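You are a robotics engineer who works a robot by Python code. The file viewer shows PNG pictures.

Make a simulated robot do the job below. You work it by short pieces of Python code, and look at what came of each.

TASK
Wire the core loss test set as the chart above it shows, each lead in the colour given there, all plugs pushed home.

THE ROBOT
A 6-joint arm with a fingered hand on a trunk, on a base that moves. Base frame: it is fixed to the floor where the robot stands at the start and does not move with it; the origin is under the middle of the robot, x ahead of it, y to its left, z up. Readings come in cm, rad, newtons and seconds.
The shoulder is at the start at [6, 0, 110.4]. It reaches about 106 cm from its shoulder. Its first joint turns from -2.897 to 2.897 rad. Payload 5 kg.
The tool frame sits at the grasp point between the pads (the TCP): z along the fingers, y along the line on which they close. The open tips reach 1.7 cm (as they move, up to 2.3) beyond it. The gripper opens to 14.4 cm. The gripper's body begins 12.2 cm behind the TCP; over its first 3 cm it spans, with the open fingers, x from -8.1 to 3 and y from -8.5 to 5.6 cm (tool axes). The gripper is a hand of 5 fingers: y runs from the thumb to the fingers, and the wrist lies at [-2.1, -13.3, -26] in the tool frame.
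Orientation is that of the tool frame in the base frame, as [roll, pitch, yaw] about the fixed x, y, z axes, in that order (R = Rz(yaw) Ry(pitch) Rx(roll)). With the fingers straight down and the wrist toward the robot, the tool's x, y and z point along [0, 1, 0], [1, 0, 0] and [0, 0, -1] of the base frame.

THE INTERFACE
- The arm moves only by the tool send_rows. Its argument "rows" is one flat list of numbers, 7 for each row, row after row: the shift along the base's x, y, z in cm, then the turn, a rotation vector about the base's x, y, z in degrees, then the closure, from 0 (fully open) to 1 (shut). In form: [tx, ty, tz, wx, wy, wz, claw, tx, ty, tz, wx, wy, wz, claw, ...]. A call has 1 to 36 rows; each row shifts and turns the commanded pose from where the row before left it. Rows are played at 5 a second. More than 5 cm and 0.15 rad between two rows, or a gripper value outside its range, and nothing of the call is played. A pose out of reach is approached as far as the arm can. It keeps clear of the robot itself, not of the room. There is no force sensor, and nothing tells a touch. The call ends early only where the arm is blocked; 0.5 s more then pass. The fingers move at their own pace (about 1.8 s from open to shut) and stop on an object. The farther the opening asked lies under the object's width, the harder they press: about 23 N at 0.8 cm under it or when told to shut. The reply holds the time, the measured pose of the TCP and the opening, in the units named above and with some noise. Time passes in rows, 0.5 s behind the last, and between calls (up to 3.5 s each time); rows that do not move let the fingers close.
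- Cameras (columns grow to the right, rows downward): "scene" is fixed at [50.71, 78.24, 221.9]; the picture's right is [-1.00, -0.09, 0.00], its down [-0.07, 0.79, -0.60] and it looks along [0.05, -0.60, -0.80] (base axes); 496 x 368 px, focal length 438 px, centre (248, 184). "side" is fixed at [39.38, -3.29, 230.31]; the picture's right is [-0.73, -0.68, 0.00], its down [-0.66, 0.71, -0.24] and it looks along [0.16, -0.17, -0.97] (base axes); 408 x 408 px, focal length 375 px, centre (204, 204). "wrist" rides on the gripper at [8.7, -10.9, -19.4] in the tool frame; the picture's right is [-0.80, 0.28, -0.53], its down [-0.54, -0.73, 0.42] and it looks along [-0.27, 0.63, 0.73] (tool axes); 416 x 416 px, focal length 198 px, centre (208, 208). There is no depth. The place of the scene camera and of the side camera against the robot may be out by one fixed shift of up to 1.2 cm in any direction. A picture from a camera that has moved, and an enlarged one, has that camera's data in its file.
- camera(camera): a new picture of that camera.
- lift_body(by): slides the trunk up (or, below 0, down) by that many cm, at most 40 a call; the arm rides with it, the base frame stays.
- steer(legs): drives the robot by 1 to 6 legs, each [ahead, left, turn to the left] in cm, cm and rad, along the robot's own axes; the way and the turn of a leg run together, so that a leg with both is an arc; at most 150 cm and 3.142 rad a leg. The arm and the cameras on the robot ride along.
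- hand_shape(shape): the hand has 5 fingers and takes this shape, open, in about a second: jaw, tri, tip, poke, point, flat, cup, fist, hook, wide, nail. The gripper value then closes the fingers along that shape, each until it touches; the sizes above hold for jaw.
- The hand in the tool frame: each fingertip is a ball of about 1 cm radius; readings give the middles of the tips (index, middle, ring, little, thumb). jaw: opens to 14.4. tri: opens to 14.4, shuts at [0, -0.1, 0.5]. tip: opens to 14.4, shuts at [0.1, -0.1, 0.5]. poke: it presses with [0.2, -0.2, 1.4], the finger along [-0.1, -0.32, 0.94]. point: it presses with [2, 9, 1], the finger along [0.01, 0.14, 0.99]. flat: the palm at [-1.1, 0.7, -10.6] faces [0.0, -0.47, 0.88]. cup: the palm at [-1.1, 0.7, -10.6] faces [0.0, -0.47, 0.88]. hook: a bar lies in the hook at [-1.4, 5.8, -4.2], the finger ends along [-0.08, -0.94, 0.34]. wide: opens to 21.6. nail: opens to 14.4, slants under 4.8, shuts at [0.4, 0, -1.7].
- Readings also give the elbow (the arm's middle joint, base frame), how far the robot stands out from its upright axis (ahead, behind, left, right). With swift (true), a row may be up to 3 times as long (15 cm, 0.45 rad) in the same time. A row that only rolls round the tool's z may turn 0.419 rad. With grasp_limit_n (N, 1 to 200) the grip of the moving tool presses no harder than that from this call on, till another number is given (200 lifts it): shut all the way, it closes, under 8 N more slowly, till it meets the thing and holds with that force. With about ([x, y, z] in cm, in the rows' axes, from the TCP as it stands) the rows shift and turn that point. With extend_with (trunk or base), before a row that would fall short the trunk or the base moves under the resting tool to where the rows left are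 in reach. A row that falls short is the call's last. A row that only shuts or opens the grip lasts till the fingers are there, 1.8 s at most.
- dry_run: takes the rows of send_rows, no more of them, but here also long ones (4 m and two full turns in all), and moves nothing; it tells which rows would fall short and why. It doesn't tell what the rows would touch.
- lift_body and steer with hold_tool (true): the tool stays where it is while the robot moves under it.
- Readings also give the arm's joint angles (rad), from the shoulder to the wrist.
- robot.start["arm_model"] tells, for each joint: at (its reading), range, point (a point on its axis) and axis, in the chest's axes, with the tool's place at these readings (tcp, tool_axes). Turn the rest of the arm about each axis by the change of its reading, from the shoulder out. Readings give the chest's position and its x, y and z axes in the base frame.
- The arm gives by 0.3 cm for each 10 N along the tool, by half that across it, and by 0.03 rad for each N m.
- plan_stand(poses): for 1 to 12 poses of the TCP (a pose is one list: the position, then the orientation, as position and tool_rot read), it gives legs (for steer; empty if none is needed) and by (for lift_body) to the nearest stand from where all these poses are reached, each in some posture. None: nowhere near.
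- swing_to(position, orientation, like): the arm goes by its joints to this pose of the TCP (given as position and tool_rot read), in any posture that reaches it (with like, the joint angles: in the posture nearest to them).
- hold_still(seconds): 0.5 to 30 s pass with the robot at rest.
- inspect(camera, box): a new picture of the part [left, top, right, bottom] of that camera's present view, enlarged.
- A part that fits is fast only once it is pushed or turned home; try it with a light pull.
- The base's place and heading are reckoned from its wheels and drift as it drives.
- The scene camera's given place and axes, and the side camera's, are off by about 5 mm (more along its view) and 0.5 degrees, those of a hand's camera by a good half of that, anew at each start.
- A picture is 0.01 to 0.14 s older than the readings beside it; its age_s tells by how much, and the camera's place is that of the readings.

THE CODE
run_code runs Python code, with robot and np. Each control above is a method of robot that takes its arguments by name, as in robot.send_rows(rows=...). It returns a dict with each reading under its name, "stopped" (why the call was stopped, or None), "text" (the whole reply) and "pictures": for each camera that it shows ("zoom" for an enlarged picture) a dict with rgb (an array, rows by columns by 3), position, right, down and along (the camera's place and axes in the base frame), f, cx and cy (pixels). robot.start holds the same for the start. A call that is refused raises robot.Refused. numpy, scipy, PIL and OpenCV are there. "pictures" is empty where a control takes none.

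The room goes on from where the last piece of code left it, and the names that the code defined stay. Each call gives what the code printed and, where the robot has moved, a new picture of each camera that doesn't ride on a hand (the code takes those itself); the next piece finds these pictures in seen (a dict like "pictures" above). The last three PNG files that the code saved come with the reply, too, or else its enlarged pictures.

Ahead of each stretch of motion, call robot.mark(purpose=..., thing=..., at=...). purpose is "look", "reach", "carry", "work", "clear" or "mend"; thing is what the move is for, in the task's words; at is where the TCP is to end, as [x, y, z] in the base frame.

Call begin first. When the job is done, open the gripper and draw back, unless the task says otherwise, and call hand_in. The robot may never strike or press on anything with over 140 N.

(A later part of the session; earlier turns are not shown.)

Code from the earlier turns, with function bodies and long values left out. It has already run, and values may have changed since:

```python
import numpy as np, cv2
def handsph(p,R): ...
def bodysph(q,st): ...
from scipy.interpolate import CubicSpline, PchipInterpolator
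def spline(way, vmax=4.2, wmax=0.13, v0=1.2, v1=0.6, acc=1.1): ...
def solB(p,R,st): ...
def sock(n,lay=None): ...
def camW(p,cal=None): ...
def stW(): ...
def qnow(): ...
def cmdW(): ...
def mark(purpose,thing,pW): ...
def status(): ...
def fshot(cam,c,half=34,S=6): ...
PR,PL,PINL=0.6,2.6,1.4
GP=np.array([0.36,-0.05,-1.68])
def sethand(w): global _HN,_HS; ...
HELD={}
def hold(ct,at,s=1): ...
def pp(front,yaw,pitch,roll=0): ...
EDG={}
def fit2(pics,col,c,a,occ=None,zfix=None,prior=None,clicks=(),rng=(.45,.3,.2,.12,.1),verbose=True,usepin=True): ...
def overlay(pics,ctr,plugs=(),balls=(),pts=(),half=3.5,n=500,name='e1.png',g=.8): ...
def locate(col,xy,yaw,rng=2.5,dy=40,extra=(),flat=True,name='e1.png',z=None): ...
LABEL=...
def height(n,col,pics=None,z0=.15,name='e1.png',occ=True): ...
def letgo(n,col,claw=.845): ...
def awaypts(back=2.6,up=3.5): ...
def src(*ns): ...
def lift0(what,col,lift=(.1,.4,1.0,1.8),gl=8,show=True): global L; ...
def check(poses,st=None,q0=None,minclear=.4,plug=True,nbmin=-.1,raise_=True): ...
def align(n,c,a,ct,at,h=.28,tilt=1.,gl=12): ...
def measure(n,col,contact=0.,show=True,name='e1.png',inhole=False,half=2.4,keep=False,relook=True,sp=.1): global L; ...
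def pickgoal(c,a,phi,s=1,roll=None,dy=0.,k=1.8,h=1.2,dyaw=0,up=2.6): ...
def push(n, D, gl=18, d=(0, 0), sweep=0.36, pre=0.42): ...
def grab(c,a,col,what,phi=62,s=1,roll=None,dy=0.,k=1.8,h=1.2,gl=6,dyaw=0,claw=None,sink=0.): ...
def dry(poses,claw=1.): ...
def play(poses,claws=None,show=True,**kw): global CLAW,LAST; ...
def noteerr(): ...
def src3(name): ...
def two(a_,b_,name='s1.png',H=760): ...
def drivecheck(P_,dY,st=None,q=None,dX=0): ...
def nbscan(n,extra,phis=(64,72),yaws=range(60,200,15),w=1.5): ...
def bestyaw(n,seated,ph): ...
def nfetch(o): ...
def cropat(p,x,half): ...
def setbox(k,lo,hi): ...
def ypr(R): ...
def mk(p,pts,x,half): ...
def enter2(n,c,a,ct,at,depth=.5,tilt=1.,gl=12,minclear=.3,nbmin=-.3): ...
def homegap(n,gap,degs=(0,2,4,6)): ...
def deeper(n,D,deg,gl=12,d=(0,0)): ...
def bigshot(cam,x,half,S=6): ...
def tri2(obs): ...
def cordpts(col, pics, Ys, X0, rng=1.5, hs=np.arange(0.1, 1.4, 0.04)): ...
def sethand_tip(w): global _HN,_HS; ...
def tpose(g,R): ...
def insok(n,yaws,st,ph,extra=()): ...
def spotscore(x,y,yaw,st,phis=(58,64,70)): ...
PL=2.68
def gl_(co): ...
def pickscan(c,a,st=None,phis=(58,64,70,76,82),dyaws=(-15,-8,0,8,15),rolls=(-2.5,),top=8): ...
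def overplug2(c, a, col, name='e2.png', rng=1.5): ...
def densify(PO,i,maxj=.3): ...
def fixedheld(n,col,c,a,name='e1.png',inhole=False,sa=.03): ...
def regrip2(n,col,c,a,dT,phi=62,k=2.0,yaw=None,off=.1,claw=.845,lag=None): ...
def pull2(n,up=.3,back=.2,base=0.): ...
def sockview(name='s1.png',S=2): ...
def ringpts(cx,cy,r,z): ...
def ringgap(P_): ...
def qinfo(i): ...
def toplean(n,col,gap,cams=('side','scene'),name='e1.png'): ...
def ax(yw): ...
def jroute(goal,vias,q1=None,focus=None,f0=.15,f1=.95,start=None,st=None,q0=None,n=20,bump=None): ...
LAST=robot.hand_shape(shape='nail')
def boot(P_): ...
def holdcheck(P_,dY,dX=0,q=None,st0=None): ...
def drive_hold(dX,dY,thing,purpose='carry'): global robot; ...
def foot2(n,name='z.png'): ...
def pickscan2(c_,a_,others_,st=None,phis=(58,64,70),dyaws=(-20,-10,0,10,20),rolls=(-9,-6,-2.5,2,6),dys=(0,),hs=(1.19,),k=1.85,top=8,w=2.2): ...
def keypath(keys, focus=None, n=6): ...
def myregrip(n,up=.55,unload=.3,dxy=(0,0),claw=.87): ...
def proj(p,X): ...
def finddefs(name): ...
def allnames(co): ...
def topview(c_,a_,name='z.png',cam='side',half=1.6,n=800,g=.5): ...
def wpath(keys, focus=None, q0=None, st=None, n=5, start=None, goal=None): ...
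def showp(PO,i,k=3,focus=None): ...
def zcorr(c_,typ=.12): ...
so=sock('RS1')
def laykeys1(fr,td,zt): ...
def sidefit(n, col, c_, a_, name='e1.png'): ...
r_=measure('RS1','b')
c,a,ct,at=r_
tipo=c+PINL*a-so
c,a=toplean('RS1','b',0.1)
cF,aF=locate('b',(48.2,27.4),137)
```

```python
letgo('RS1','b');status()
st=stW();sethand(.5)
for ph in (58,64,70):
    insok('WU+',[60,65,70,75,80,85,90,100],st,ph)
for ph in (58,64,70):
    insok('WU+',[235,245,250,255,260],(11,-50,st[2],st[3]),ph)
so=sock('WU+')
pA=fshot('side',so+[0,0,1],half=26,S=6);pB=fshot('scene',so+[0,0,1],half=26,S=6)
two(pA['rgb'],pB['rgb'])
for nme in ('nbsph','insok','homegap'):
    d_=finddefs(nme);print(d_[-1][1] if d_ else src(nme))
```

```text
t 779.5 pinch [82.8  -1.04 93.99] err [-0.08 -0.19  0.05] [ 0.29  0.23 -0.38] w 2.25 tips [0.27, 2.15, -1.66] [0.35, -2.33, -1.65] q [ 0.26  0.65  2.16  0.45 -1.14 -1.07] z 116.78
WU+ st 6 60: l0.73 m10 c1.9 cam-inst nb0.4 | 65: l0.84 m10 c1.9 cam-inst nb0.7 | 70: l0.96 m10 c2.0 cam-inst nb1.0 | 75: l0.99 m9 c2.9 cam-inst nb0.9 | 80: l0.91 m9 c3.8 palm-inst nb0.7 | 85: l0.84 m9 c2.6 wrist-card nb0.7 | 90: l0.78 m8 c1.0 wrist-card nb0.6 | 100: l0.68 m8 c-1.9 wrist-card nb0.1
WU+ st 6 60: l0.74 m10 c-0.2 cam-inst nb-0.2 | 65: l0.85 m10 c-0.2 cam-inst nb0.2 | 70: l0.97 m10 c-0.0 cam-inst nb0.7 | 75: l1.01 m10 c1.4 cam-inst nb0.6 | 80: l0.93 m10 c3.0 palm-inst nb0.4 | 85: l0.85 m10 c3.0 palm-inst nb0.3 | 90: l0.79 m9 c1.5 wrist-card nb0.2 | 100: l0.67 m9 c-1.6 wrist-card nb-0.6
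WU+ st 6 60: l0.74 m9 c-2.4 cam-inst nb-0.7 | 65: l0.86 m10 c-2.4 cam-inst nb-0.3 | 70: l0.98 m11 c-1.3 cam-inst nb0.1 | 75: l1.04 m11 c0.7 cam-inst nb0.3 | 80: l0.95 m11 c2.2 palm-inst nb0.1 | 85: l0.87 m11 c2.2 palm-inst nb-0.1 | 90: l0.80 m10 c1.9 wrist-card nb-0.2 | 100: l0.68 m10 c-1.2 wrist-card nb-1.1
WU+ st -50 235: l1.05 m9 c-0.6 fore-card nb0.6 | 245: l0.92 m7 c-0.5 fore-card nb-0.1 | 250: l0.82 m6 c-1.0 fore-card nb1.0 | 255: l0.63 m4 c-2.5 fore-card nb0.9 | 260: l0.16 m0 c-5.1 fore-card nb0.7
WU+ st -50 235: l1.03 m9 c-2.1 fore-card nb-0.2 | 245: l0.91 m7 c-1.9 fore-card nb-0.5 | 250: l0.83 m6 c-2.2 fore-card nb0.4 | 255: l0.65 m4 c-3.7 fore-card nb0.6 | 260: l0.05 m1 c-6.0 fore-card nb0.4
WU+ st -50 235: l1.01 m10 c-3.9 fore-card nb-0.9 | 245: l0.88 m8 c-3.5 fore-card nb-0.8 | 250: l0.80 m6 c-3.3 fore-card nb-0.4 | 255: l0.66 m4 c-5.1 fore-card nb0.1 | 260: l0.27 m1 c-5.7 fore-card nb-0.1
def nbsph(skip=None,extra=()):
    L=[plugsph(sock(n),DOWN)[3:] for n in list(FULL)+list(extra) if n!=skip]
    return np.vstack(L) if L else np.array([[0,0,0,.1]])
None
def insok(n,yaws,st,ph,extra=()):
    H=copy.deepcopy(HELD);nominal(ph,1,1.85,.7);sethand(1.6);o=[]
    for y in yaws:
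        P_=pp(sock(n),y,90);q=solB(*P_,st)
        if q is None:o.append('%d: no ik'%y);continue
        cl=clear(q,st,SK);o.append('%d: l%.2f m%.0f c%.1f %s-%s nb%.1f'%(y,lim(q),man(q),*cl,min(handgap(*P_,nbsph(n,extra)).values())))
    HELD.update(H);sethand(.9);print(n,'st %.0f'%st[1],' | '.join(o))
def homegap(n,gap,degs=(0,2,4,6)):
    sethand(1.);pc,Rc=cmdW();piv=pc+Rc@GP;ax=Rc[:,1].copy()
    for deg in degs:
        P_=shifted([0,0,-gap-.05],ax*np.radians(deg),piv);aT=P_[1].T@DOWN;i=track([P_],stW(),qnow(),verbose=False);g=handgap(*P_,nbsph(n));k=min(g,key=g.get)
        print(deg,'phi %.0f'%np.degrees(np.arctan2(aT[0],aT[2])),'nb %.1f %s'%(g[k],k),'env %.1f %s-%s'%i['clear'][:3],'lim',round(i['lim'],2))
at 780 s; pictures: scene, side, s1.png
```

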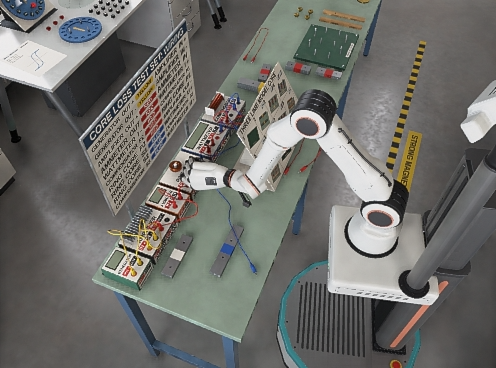

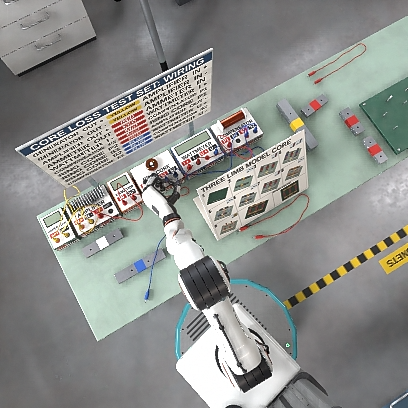

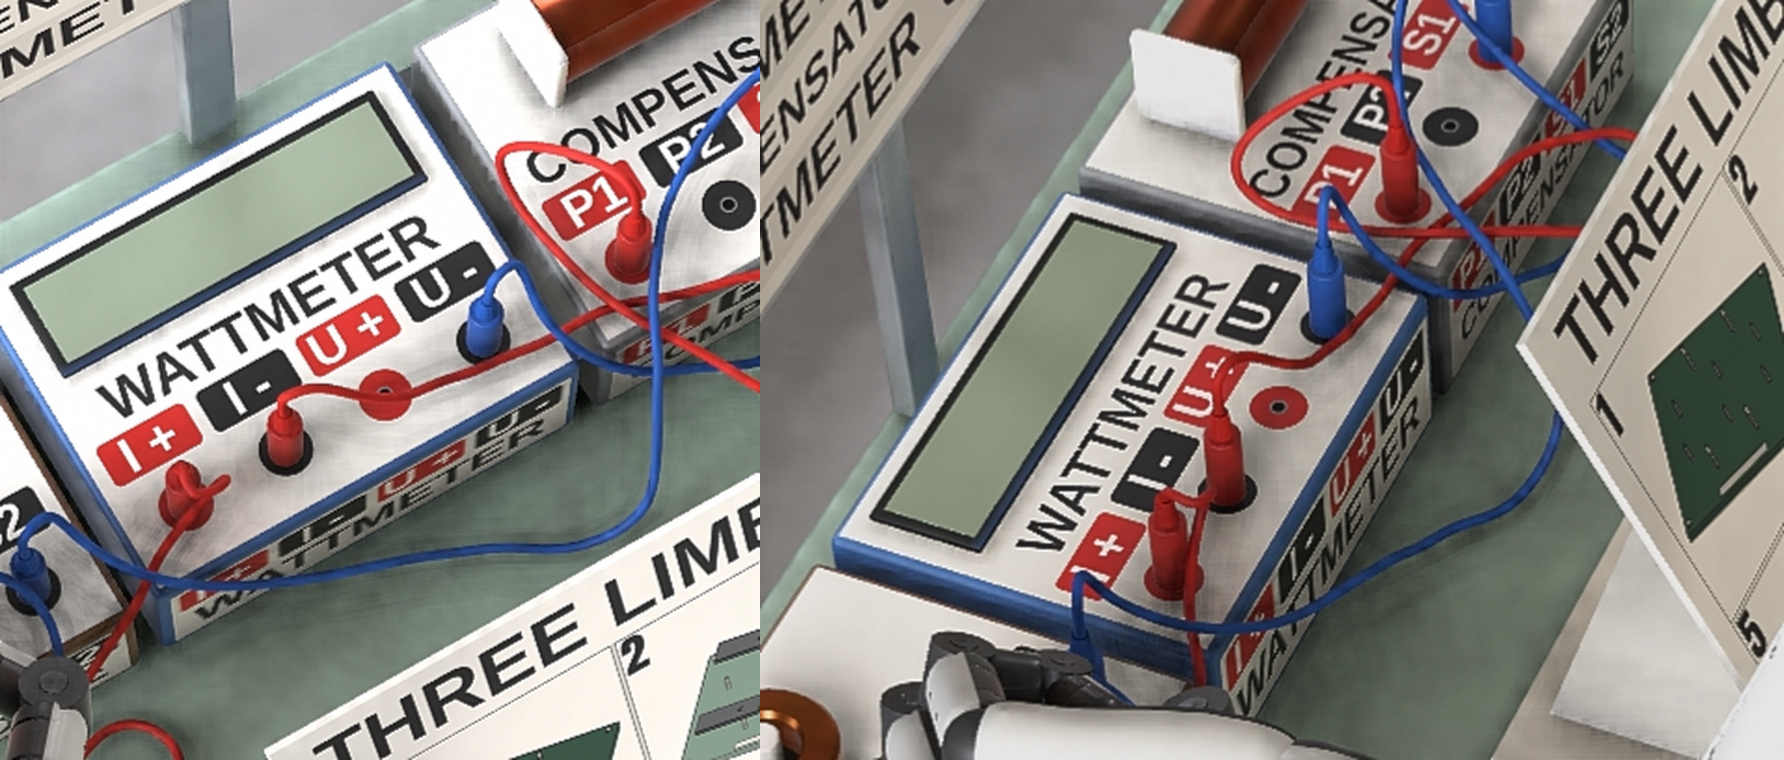

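```python
def cord3(pA,UA,pB,UB,H=760):
    A_,B_=camW(pA),camW(pB);sa=H/pA['rgb'].shape[0];sb=H/pB['rgb'].shape[0];off=pA['rgb'].shape[1]*sa
    def rays(p,U):
        U=np.asarray(U,float);d=p['along']+((U[:,:1]+.5-p['cx'])/p['f'])*p['right']+((U[:,1:]+.5-p['cy'])/p['f'])*p['down'];return d/np.linalg.norm(d,axis=1)[:,None]
    def dense(U,n):
        U=np.asarray(U,float);s=np.r_[0,np.cumsum(np.linalg.norm(np.diff(U,axis=0),axis=1))];return PchipInterpolator(s,U)(np.linspace(0,s[-1],n))
    da=rays(A_,np.array(UA)/sa);db=rays(B_,(dense(UB,400)-[off,0])/sb);out=[];w=B_['position']-A_['position']
    for d in da:
        nn=np.cross(d,db);dist=np.abs(nn@w)/np.linalg.norm(nn,axis=1);j=dist.argmin()
        t=np.linalg.lstsq(np.c_[d,-db[j]],w,rcond=None)[0];out.append(np.r_[A_['position']+t[0]*d,dist[j],j])
    return np.array(out)
X3=cord3(pA,[(300,391),(330,391),(360,397),(385,398),(400,395),(420,388),(445,380),(470,371),(520,350)],pB,[(1220,405),(1222,375),(1240,355),(1270,358),(1300,358),(1330,345),(1360,320),(1390,280),(1420,245)])
print(np.round(np.c_[X3[:,:3]-so,X3[:,3:]],2))
sethand(2.2);_=pickscan(cF,aF,phis=(56,60,64),dyaws=(-8,0,8),top=5)
```

```text
[[  0.34   3.15   3.74   0.    21.  ]
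 [ -0.57   2.48   4.93   0.01  99.  ]
 [ -1.02   1.57   4.15   0.   135.  ]
 [ -1.24   0.71   3.41   0.01 161.  ]
 [ -1.23   0.11   2.88   0.01 174.  ]
 [ -1.14  -0.75   2.2    0.   188.  ]
 [ -1.13  -1.78   1.57   0.01 209.  ]
 [ -1.1   -2.82   1.01   0.   232.  ]
 [ -1.08  -4.89   0.27   0.   284.  ]]
(1.1, 64, 0, -2.5, '1.1 curl-bl', 'inst 21.3 nb 23.4 lim 0.11 man 9')
(0.81, 64, 8, -2.5, '1.0 curl-bl', 'inst 20.5 nb 22.7 lim 0.19 man 10')
(0.57, 60, 0, -2.5, '0.6 curl-bl', 'inst 21.0 nb 23.0 lim 0.15 man 10')
(0.53, 60, -8, -2.5, '0.9 curl-bl', 'inst 22.1 nb 24.0 lim 0.07 man 9')
(0.26, 60, 8, -2.5, '0.5 curl-bl', 'inst 20.1 nb 22.3 lim 0.23 man 10')
at 780 s; pictures: none, as the robot has not moved
```

```python
sethand(2.2);cF[2]=86.68
goal=pickgoal(cF,aF,61,1,-2.5,0,1.9,1.19,3,up=2.8)[0];gg=goal[0]+goal[1]@GP;qg=solB(*goal,st);print(qg)
aw=awaypts(1.6,4.8)
way=wpath([(aw[0],(.45,-1.13,-1.07)),(aw[1],(.42,-1.08,-1.05)),([74,8,106],(-.3,-.95,-.3)),([62,19,103],(-1.15,-.95,.75)),(gg+[2,-1.8,4.5],qg[3:]+[.05,0,-.05])],goal=(goal,qg))
PO=spline([cmdW()]+way,v1=.5);i=check(PO,plug=False,raise_=False);showp(PO,i,3);dry(PO,.845)
```

```text
[ 0.25  0.42  2.41 -1.45 -0.97  1.39]
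n 21 lim 0.05 man 8.1 jump 0.20 clear 3.1 index-ring@0 seated 1.0 plug 9.0
[82. -0. 95.] (133, 89, 0) [ 0.24  0.61  2.2   0.45 -1.12 -1.07] 3.1 index-ring
[ 79.   3. 103.] (138, 77, -10) [ 0.29  0.32  2.36  0.15 -1.   -0.79] 6.2 thumb-card
[ 73.   9. 106.] (146, 59, -21) [ 0.38  0.12  2.48 -0.39 -0.95 -0.2 ] 10.1 thumb-card
[ 67.  15. 105.] (149, 42, -24) [ 0.42  0.05  2.5  -0.89 -0.95  0.38] 14.6 palm-card
[ 60.  20. 102.] (145, 23, -21) [ 0.38  0.05  2.51 -1.21 -0.95  0.88] 12.3 thumb-bl
[54. 23. 97.] (136, 4, -13) [ 0.34  0.15  2.51 -1.34 -0.96  1.23] 9.7 index-bl
[51. 26. 92.] (138, -7, -5) [ 0.28  0.35  2.45 -1.43 -0.97  1.37] 5.6 curl-bl
every row is in reach
fingertips at the last pose, as now bent (base frame): [[59.1, 11.6, 90.2], [58.5, 6.8, 93.7], [59.4, 4.4, 93.7], [60.2, 2.7, 93.7], [55.3, 9.3, 90.1]]
at 780 s; pictures: scene, side
```

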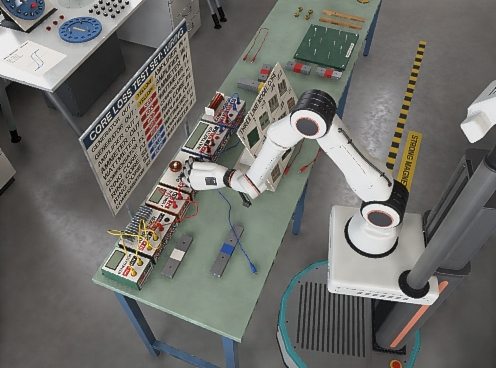

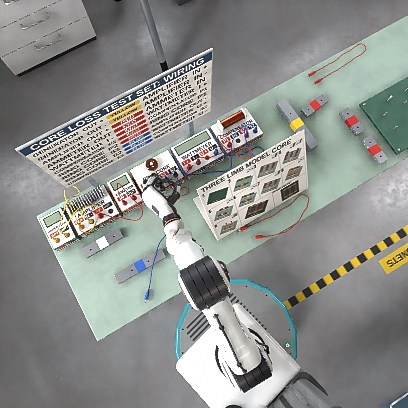

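```python
way=wpath([(aw[0],(.45,-1.13,-1.07)),(aw[1],(.42,-1.05,-1.05)),([75.5,8,106],(-.4,-.8,-.25)),([63.5,19.5,103],(-1.4,-.85,.98)),(gg+[2,-1.6,4.5],qg[3:]+[-.1,0,.05])],goal=(goal,qg))
PO=spline([cmdW()]+way,v1=.5);i=check(PO,plug=False,raise_=False);dry(PO,.845)
THG='blue lead, free plug'
if i['lim']>.09 and i['clear'][0]>2:
    mark('reach',THG,goal[0])
    play(PO,.845)
    _=height('RS1','b',name='e3.png')
    c,a=overplug2(cF,aF,'b')
```

```text
n 20 lim 0.14 man 7.3 jump 0.24 clear 3.1 index-ring@0 seated 1.0 plug 9.0
every row is in reach
fingertips at the last pose, as now bent (base frame): [[59.1, 11.6, 90.2], [58.5, 6.8, 93.8], [59.4, 4.4, 93.7], [60.2, 2.7, 93.7], [55.3, 9.3, 90.1]]
t 784.1 pinch [49.46 26.24 90.31] err [-0.35 -0.1   0.24] [-0.49  0.37 -0.07] w 2.25 tips [0.27, 2.15, -1.66] [0.27, -2.22, -1.72] q [ 0.25  0.41  2.42 -1.46 -0.96  1.41] z 116.78
RS1 gap 0.07 sd 0.03 lean [-0.05 -1.08] n [55, 57]
plug c [49.18 27.31 86.68] yaw 135.1 pitch 0.3 n [50] inl 50 tip sd [0.01 0.02 0.03] ang sd [0.34 0.51]
offset [ 0.73 -0.35 -0.  ] dyaw -0.6
at 784 s; pictures: scene, side, e3.png, e2.png
```

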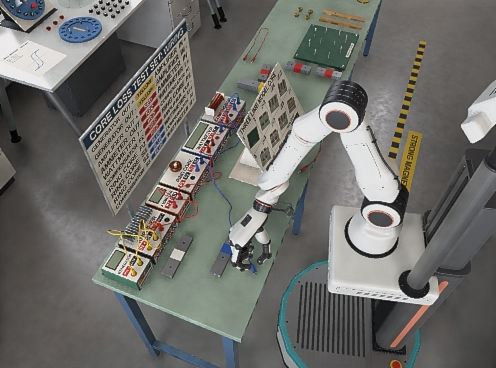

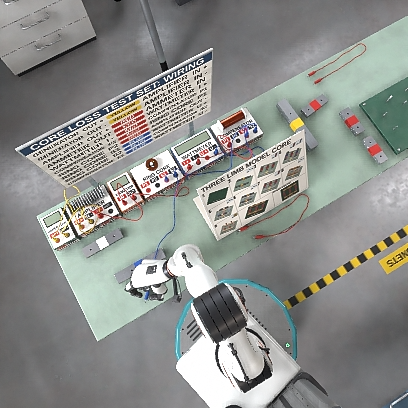

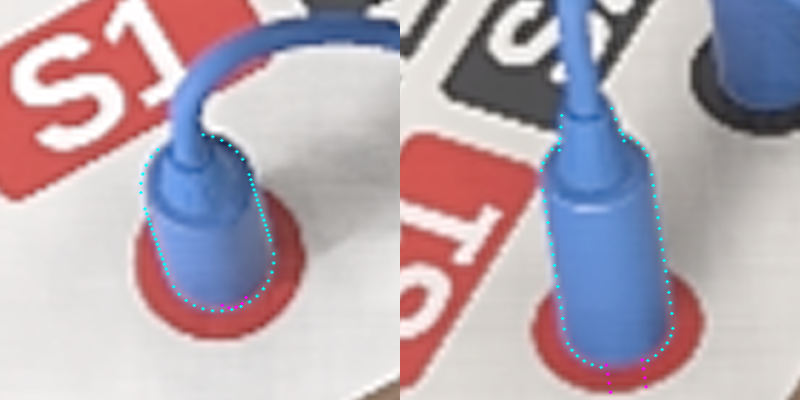

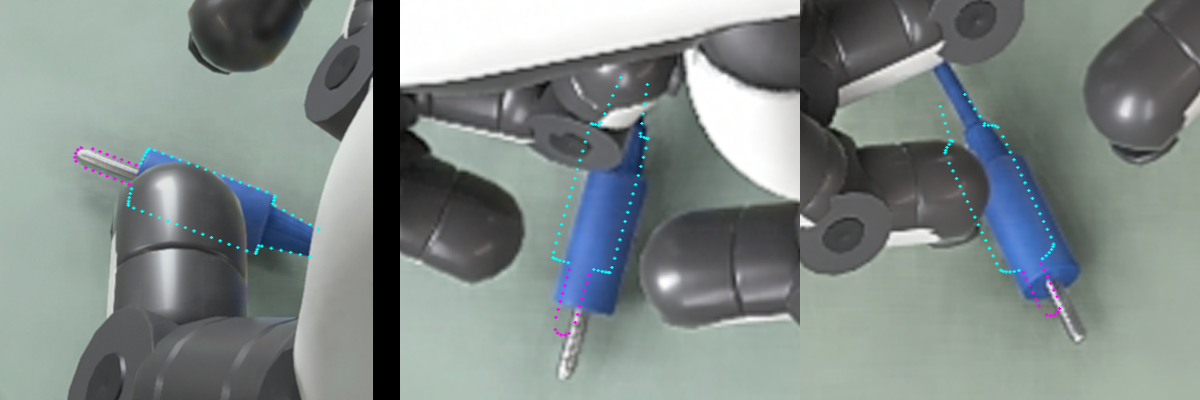

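```python
c2=zcorr(c,typ=.2)
w_=grab(c2,a,'b',THG,phi=61,s=1,roll=-2.5,dy=0,k=1.92,h=1.19,gl=6,dyaw=3,claw=.845)
lift0(THG,'b')
```

```text
z shift -0.04
clear (np.float64(0.5), 'curl', 'bl', 2) lim 0.17
t 786.7 pinch [50.26 25.7  87.39] err [-0.3  -0.29  0.16] [-0.53  0.26 -0.14] w 0.5 tips [0.48, 1.06, -1.52] [0.27, -1.48, -1.86] q [ 0.27  0.51  2.38 -1.41 -0.95  1.32] z 116.77
t 788.2 pinch [50.33 25.59 89.25] err [-0.23 -0.39  0.22] [-0.53  0.26 -0.14] w 0.43 tips [0.54, 1.13, -1.48] [0.27, -1.48, -1.86] q [ 0.27  0.45  2.39 -1.46 -0.96  1.39] z 116.78
plug c [48.33 27.33 88.49] yaw 140.1 pitch -1.0 n [46, 54, 53] inl 148 tip sd [0.01 0.01 0.04] ang sd [0.3  0.64]
in hand: front [ 1.87 -0.29 -0.24] phi 62.1 side -1.9 grip at -2.01 offset [-0.27 -0.18  0.5 ]
at 788 s; pictures: scene, side, e1.png
```

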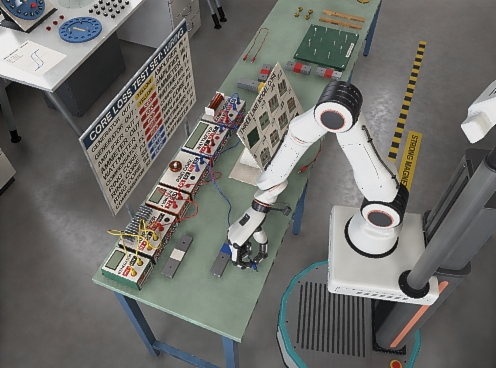

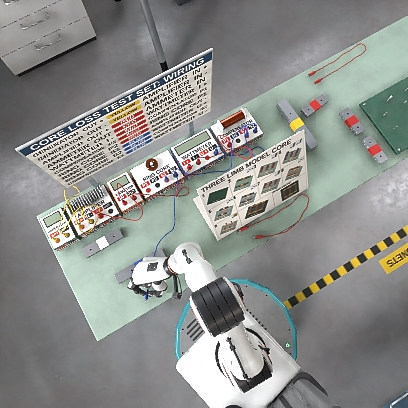

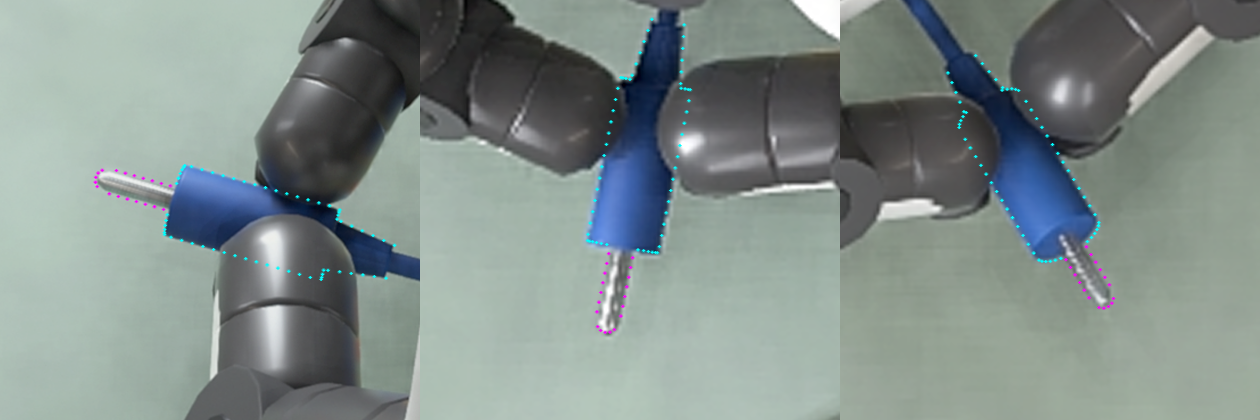

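```python
hold(np.array([1.9,-.29,-.3]),np.array([np.sin(np.radians(64)),0,np.cos(np.radians(64))]))
sethand(.5);so=sock('WU+')
Ph=pp(so+[.25,0,2.6],76,90);qh=solB(*Ph,st);print(qh)
fr=cmdW()[0]+cmdW()[1]@HELD['ct']
way=wpath([(fr+[3,-2.5,6],(-1.55,-.92,1.42)),([62.5,17,103],(-1.35,-.8,.9)),([73,6,109.5],(-.1,-.7,-.45)),([79.3,-7,109.5],(.95,-1.05,-1.15)),([81.5,-16.5,104.5],qh[3:]+[-.02,.18,-.08]),(so+[.15,0,7.5],qh[3:]+[0,.08,-.05])],focus=HELD['ct'],goal=(Ph,qh))
PO=spline([cmdW()]+way,vmax=3.2,v0=.8,v1=.4,acc=.6,wmax=.12);i=check(PO,raise_=False);showp(PO,i,2,HELD['ct']);dry(PO)
```

```text
[ 0.27  0.84  1.57  1.76 -1.15 -1.76]
n 33 lim 0.03 man 6.1 jump 0.26 clear 2.0 thumb-card@20 seated 1.9 plug 1.2
[49. 27. 89.] (138, -2, -3) [ 0.26  0.43  2.39 -1.46 -0.96  1.38] 3.4 curl-bl
[51. 26. 93.] (140, 3, -4) [ 0.27  0.3   2.41 -1.53 -0.94  1.42] 6.3 index-bl
[54. 23. 97.] (138, 11, -8) [ 0.32  0.15  2.44 -1.54 -0.9   1.39] 9.3 index-bl
[ 58.  21. 100.] (139, 22, -13) [ 0.36  0.04  2.45 -1.48 -0.85  1.2 ] 12.4 thumb-bl
[ 62.  18. 103.] (143, 34, -16) [ 0.39 -0.02  2.44 -1.38 -0.81  0.95] 15.0 thumb-bl
[ 65.  14. 105.] (144, 46, -19) [ 0.41 -0.07  2.47 -1.16 -0.77  0.62] 15.0 thumb-card
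[ 68.  12. 107.] (143, 55, -22) [ 0.4  -0.11  2.52 -0.79 -0.73  0.2 ] 12.8 thumb-card
[ 72.   8. 109.] (137, 62, -21) [ 0.34 -0.1   2.53 -0.31 -0.7  -0.26] 9.9 thumb-card
[ 75.   3. 109.] (128, 66, -21) [ 0.29 -0.01  2.48  0.18 -0.76 -0.65] 5.9 thumb-card
[ 78.  -2. 110.] (119, 69, -21) [ 0.25  0.12  2.4   0.58 -0.95 -0.9 ] 3.0 thumb-card
[ 79.  -7. 110.] (109, 72, -18) [ 0.21  0.24  2.27  0.94 -1.05 -1.14] 2.0 thumb-card
[ 80. -11. 109.] (96, 77, -13) [ 0.2   0.33  2.1   1.29 -1.03 -1.44] 2.9 thumb-card
[ 81. -14. 106.] (85, 82, -6) [ 0.24  0.44  1.89  1.63 -0.98 -1.75] 4.8 thumb-card
[ 82. -18. 103.] (79, 83, -3) [ 0.29  0.59  1.72  1.76 -0.99 -1.83] 5.3 wrist-card
[ 84. -19.  99.] (77, 87, -1) [ 0.29  0.72  1.62  1.76 -1.08 -1.81] 4.4 index-chart
[ 84. -19.  96.] (76, 89, 0) [ 0.28  0.8   1.59  1.76 -1.12 -1.78] 4.2 index-chart
[ 84. -19.  95.] (76, 90, 0) [ 0.27  0.84  1.57  1.76 -1.15 -1.76] 3.4 cam-inst
every row is in reach
fingertips at the last pose, as now bent (base frame): [[76.1, -43.8, 96.6], [77.3, -39.0, 100.8], [76.9, -38.8, 103.5], [76.8, -38.8, 105.3], [74.0, -42.3, 96.9]]
at 788 s; pictures: scene, side
```

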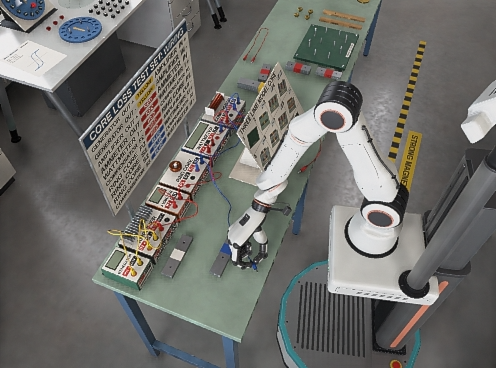

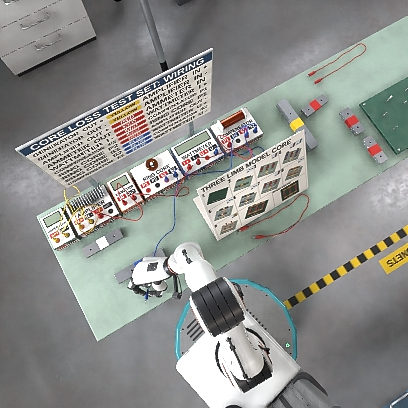

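```python
way=wpath([(fr+[3,-2,6],(-1.58,-.92,1.45)),([64,18.5,103.5],(-1.55,-.78,1.08)),([76.5,8,109.5],(-.3,-.62,-.3)),([80.6,-6,109],(1.1,-.88,-1.3)),([81.6,-16.5,104.5],qh[3:]+[-.02,.18,-.08]),(so+[.15,0,7.5],qh[3:]+[0,.08,-.05])],focus=HELD['ct'],goal=(Ph,qh))
PO=spline([cmdW()]+way,vmax=3.2,v0=.8,v1=.4,acc=.6,wmax=.12);i=check(PO,raise_=False);dry(PO)
if i['lim']>.1 and i['clear'][0]>2.5 and i['jump']<.36:
    mark('carry','blue lead to '+LABEL['WU+'],Ph[0])
    play(PO,1.0,grasp_limit_n=10)
    pA=fshot('side',so+[-2,3,1],half=36,S=6);pB=fshot('scene',so+[-2,3,1],half=36,S=6)
    two(pA['rgb'],pB['rgb'])
    r_=measure('WU+','b');foot2('WU+')
```

```text
n 32 lim 0.16 man 5.8 jump 0.29 clear 3.4 cam-inst@31 seated 1.9 plug 1.2
every row is in reach
fingertips at the last pose, as now bent (base frame): [[76.1, -43.8, 96.6], [77.3, -39.0, 100.9], [76.9, -38.8, 103.5], [76.8, -38.8, 105.3], [74.0, -42.3, 96.9]]
t 795.0 pinch [ 83.98 -18.94  96.9 ] err [ 0.02 -0.18  0.19] [ 0.07 -0.19 -0.3 ] w 0.35 tips [0.53, 1.08, -1.58] [0.27, -1.48, -1.86] q [ 0.28  0.84  1.56  1.77 -1.15 -1.77] z 116.78
sockets 1 / 1 dvW [0.29 0.07 0.04] [-0.07 -0.03  0.24] med 0.5
n [31, 26, 22] inl 70 dw [-0.04  0.04  0.07] | in hand [ 1.95 -0.31 -0.31] phi 65.6 side -3.4 moved tip [ 0.06 -0.1  -0.04] | tip-sock [0.51 0.23 1.31] sd [0.03 0.08] gap 2.70 lean [ 2.85 -2.3 ]
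at 795 s; pictures: scene, side, s1.png, e1.png, z.png
```

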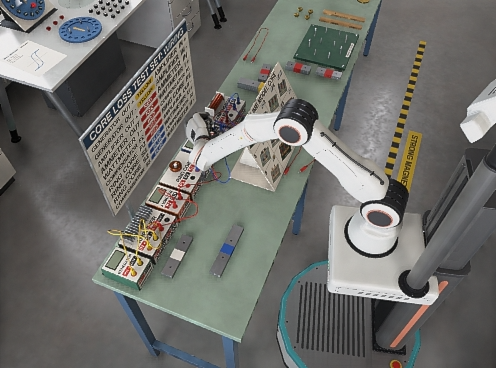

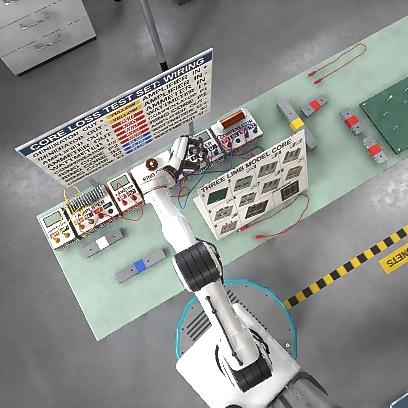

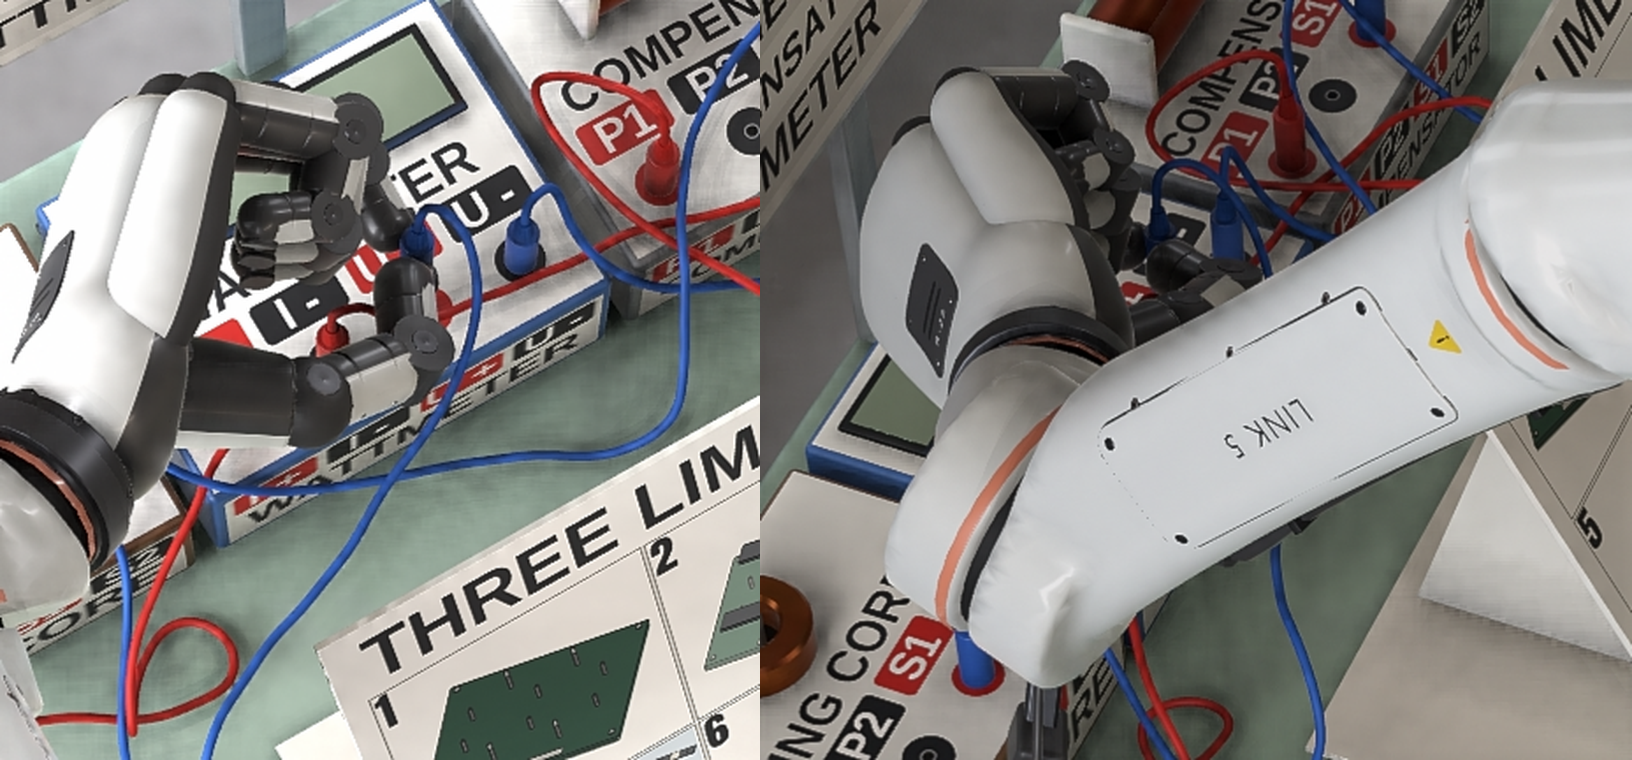

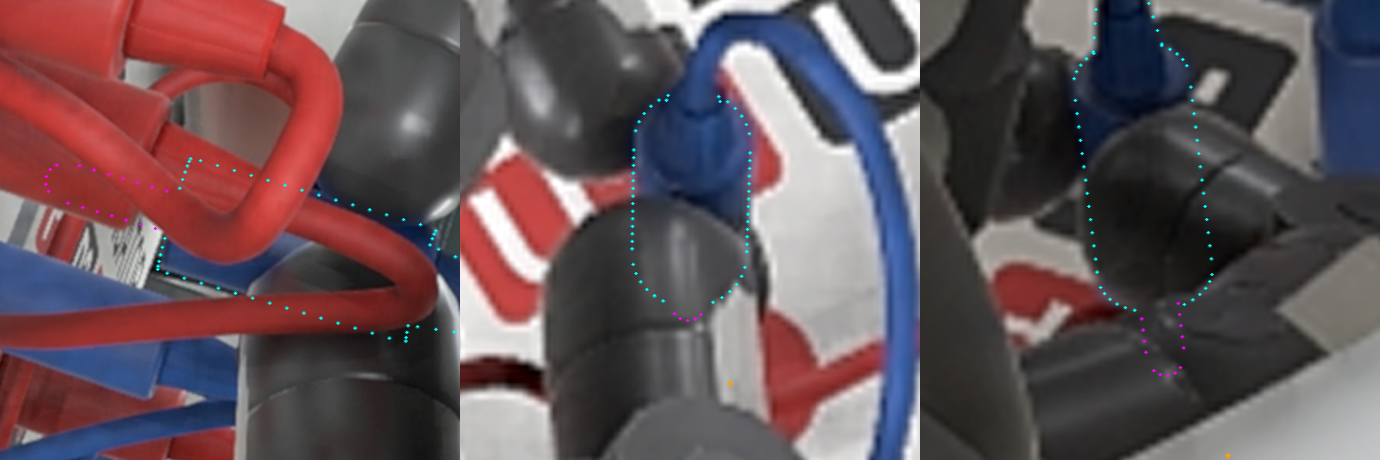

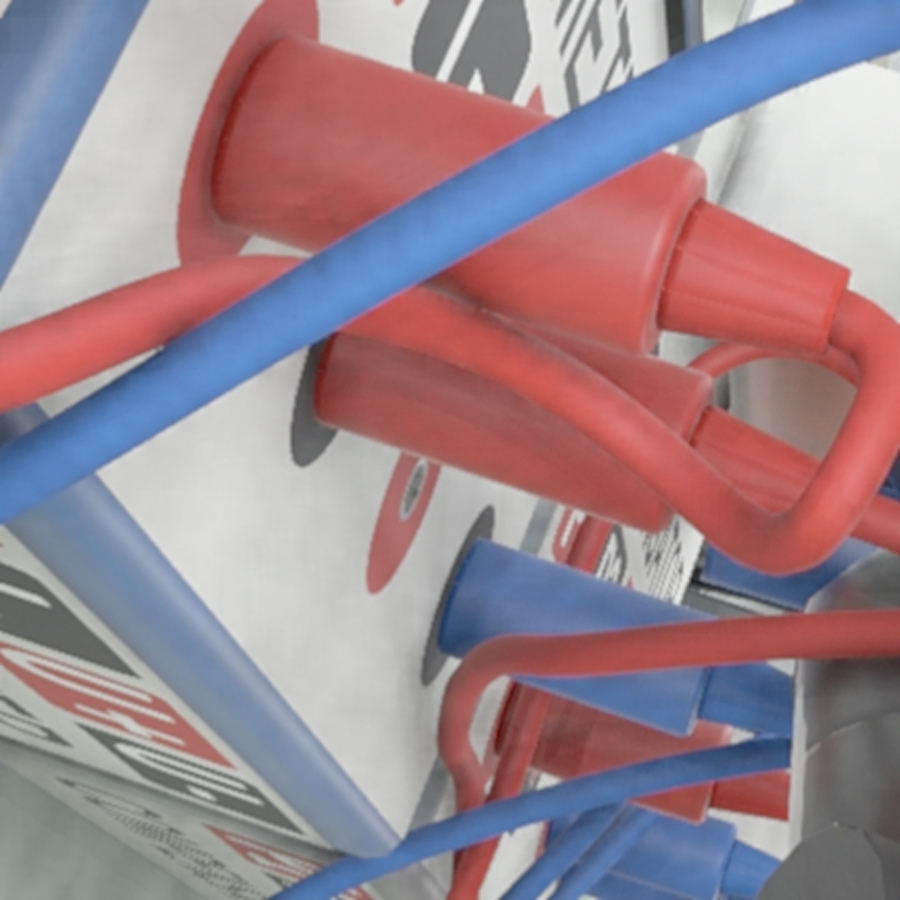

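```python
c,a,ct,at=r_
align('WU+',c,a,ct,at,h=.4,tilt=.8)
r_=measure('WU+','b');foot2('WU+')
```

```text
n 3 lim 0.96 man 10.2 jump 0.04 clear 2.4 cam-inst@2 seated 2.0 plug 9.0
t 796.0 pinch [ 83.27 -19.07  96.  ] err [-0.03 -0.2   0.19] [ 0.06 -0.05 -0.19] w 0.35 tips [0.53, 1.08, -1.58] [0.27, -1.48, -1.86] q [ 0.28  0.85  1.6   1.71 -1.19 -1.65] z 116.78
sockets 1 / 1 dvW [0.19 0.04 0.13] [-0.16 -0.01  0.2 ] med 0.6
n [43, 24, 22] inl 78 dw [ 0.09 -0.02 -0.18] | in hand [ 1.93 -0.39 -0.3 ] phi 67.0 side -4.5 moved tip [-0.01 -0.1  -0.02] | tip-sock [-0.08 -0.07  0.29] sd [0.03 0.08] gap 1.69 lean [ 1.35 -1.98]
at 796 s; pictures: scene, side, e1.png, z.png
```

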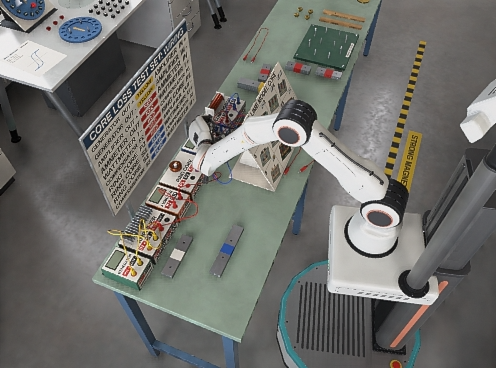

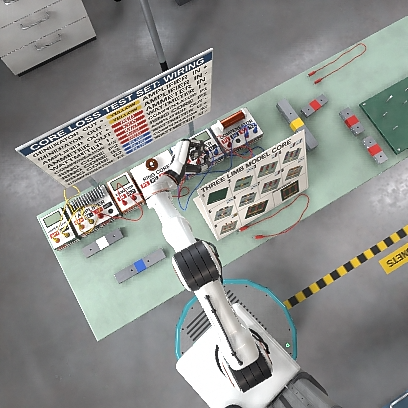

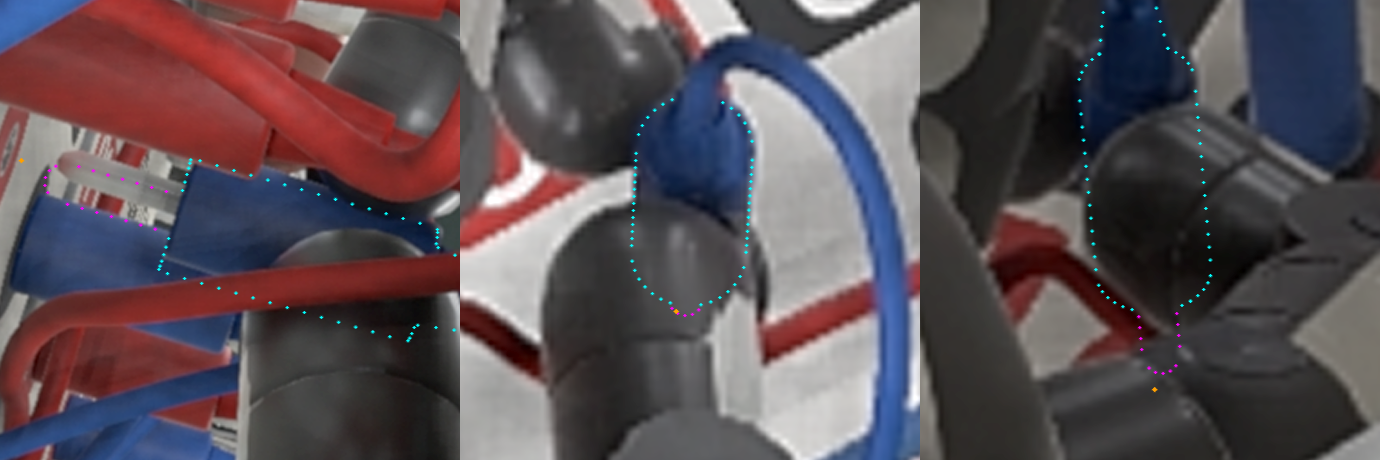

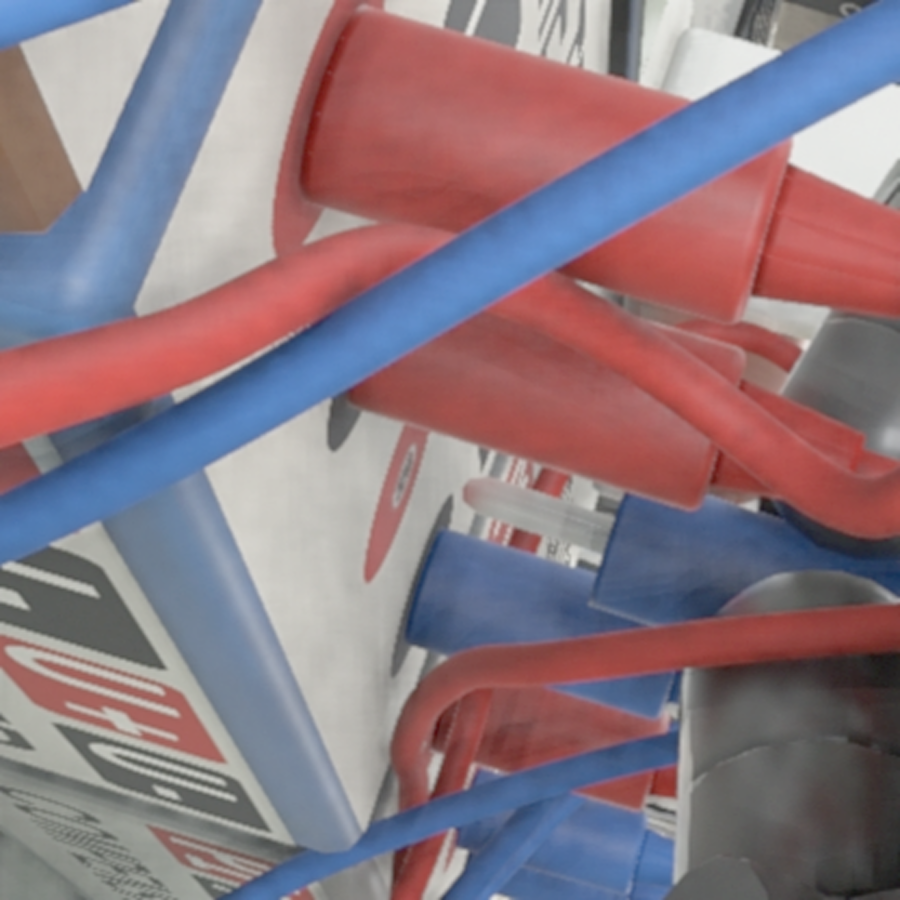

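```python
def fixz(n,col,c_,a_,sa=.02,sz=.03,name='e1.png',cams=('side','scene')):
    so_=sock(n);P=[fshot(k,c_-1.3*a_) for k in cams];pc,Rc=cmdW();ft=np.array(LAST['fingertips']);sethand(ft[0,1]-ft[4,1]-2.0)
    oc=np.vstack([handsph(c_-Rc@HELD['ct'],Rc),bodysph(qnow(),stW())[0]]);oc[:,3]-=.12
    c5,a5=fit2(P,col,c_,a_,occ=oc,prior=lambda c,a:np.r_[(a-a_)[:2]/sa,(c[2]-c_[2])/sz],usepin=False,verbose=False,rng=(.3,.2,.12,.1))
    print('n',[len(o[0]) for o in EDG['obs']],'tip-sock',c5+PINL*a5-so_,'top-sock',c5-PL*a5-so_,'lean',np.degrees(-a5[:2]),'sd',EDG['tipsd'])
    if name:overlay(P,c5-2.*a5,[(c5,a5)],pts=[so_],half=2.0,n=600,name=name,g=.5)
    return c5,a5
pc,Rc=cmdW();at0=np.array([np.sin(np.radians(65)),-.035,np.cos(np.radians(65))]);at0/=np.linalg.norm(at0);a0=Rc@at0;print('lean by in-hand',np.degrees(-a0[:2]))
hold(np.array([1.93,-.29,-.3]),at0,1)
c,a=fixz('WU+','b',so+[0,0,.52]-PINL*a0,a0)
topview(c,a)
```

```text
lean by in-hand [-0.58  0.38]
n [25, 24] tip-sock [ 0.03 -0.15  0.51] top-sock [-0.03 -0.16  4.58] lean [-0.95 -0.21] sd [0.06 0.07 0.03]
px per mm X [-12.66 -20.26] Y [-21.56  11.88]
at 796 s; pictures: e1.png, z.png
```

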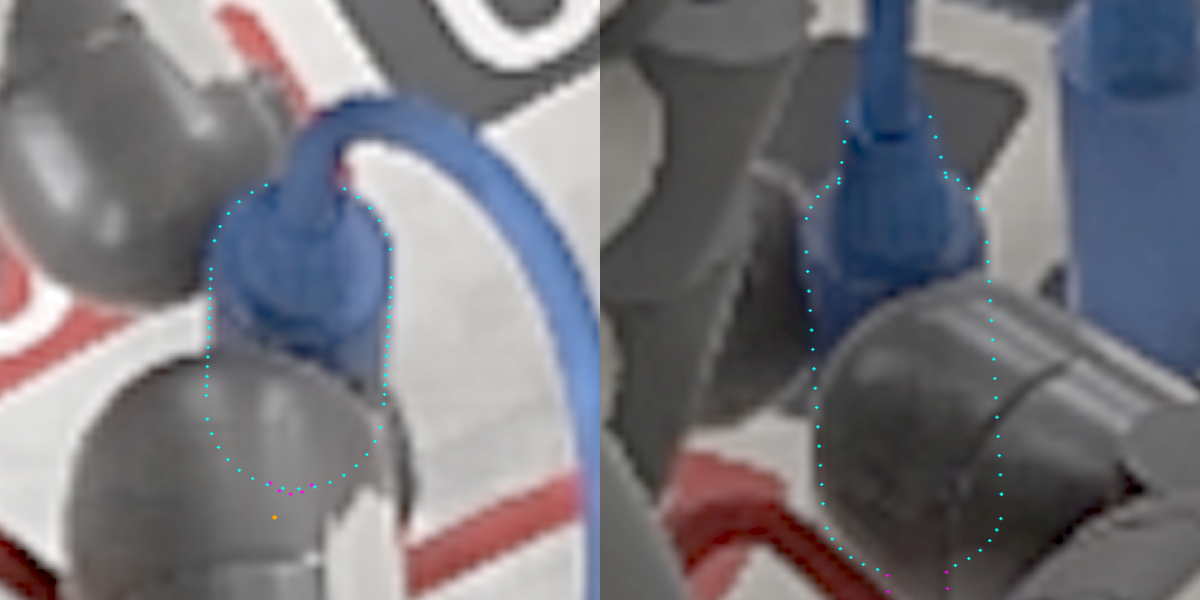

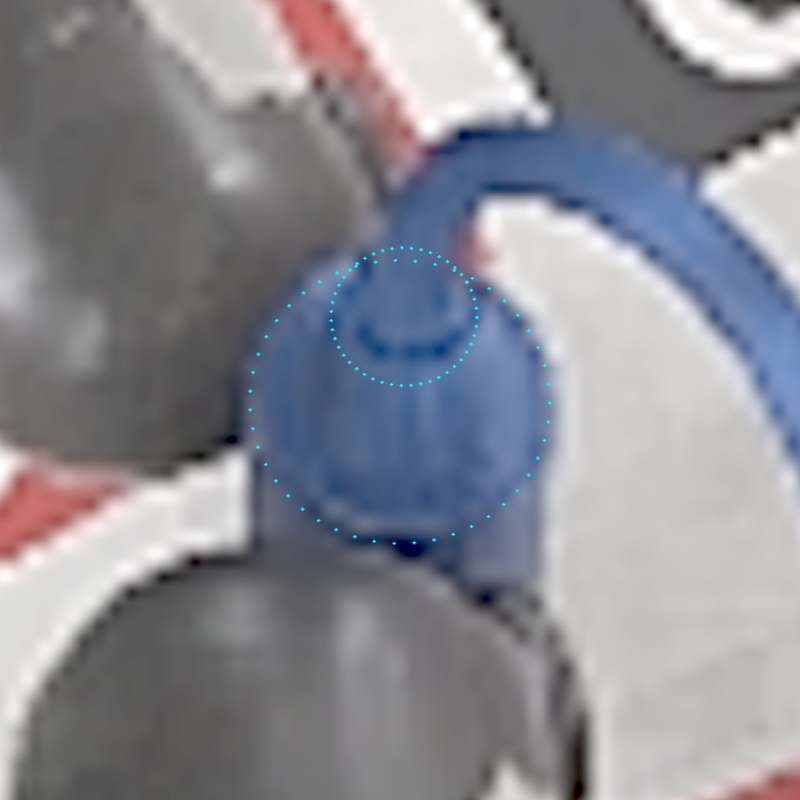

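```python
a=np.array([.008,.012,-1.]);a/=np.linalg.norm(a);c=so+[.03,-.11,.52]-PINL*a
ct,at=HELD['ct'].copy(),HELD['at'].copy()
enter2('WU+',c,a,ct,at,tilt=.5,depth=.5,nbmin=-.3)
foot2('WU+');homegap('WU+',.95)
```

```text
n 4 lim 0.96 man 10.5 jump 0.01 clear 1.8 cam-inst@3 seated 1.0 plug 9.0
t 797.2 pinch [ 83.35 -18.96  95.03] err [ 0.06 -0.22  0.25] [ 0.31 -0.19 -0.24] w 0.36 tips [0.53, 1.08, -1.58] [0.21, -1.6, -1.76] q [ 0.27  0.87  1.59  1.71 -1.2  -1.63] z 116.78
0 phi 66 nb 0.1 curl env 1.5 cam-inst lim 0.98
2 phi 64 nb 0.3 curl env 1.7 cam-inst lim 0.97
4 phi 62 nb 0.4 curl env 2.1 cam-inst lim 0.96
6 phi 60 nb 0.5 curl env 2.5 cam-inst lim 0.95
at 797 s; pictures: scene, side, z.png
```

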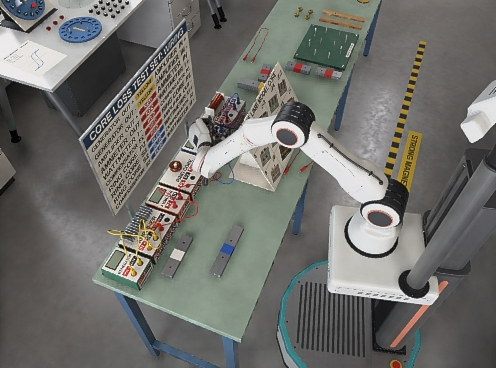

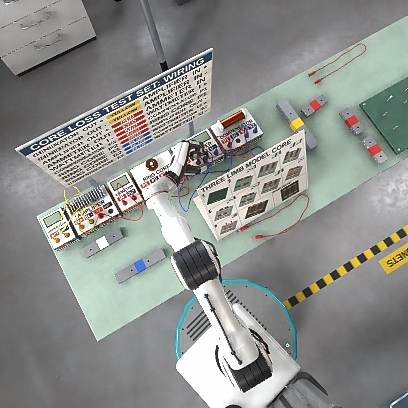

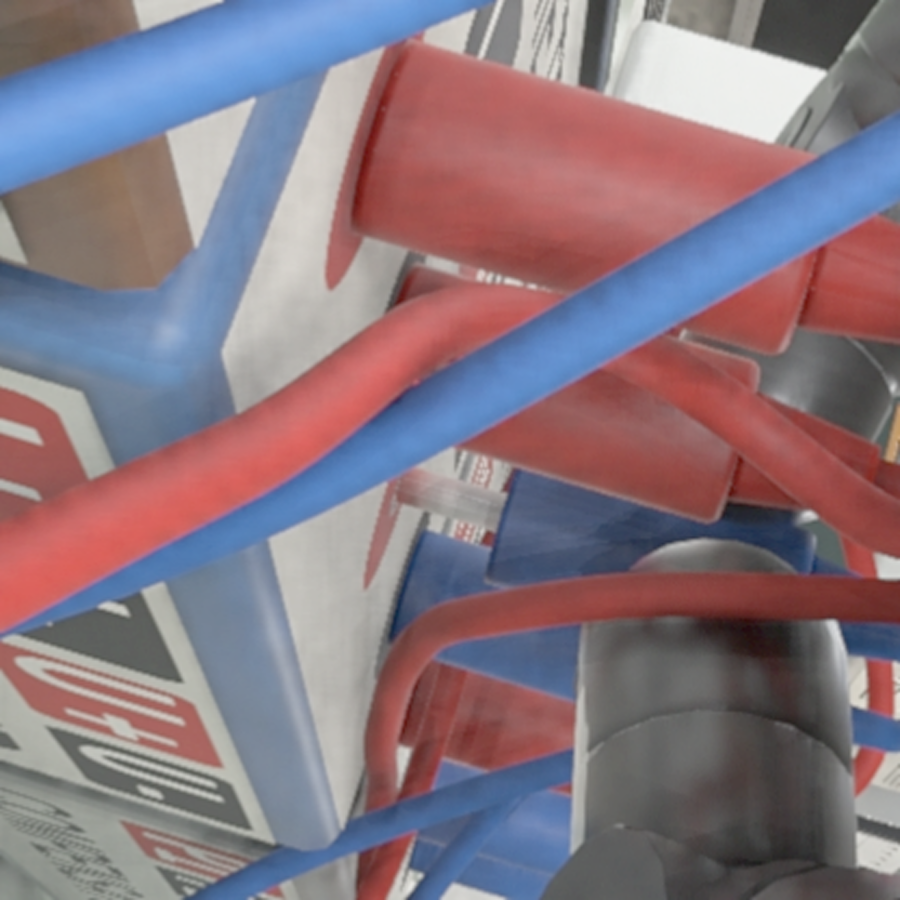

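```python
deeper('WU+',.15,4,gl=10)
f_=np.radians(61.5);hold(HELD['ct'],np.array([np.sin(f_),-.03,np.cos(f_)]),1)
push('WU+',.98,gl=19,sweep=.22)
foot2('WU+')
c,a=toplean('WU+','b',0.1)
```

```text
n 4 lim 0.95 man 10.1 jump 0.03 clear 1.8 cam-inst@0 seated 1.0 plug 9.0
t 800.2 pinch [ 83.34 -18.88  94.21] err [ 0.27 -0.19  0.96] [ 0.54 -0.51 -0.16] w 0.16 tips [0.74, 0.97, -1.66] [0.07, -1.4, -1.72] q [ 0.29  0.86  1.6   1.69 -1.12 -1.62] z 116.8
WU+ n [25, 21] gap 0.12 lean [ 2.09 -2.38]
at 801 s; pictures: scene, side, z.png, e1.png
```

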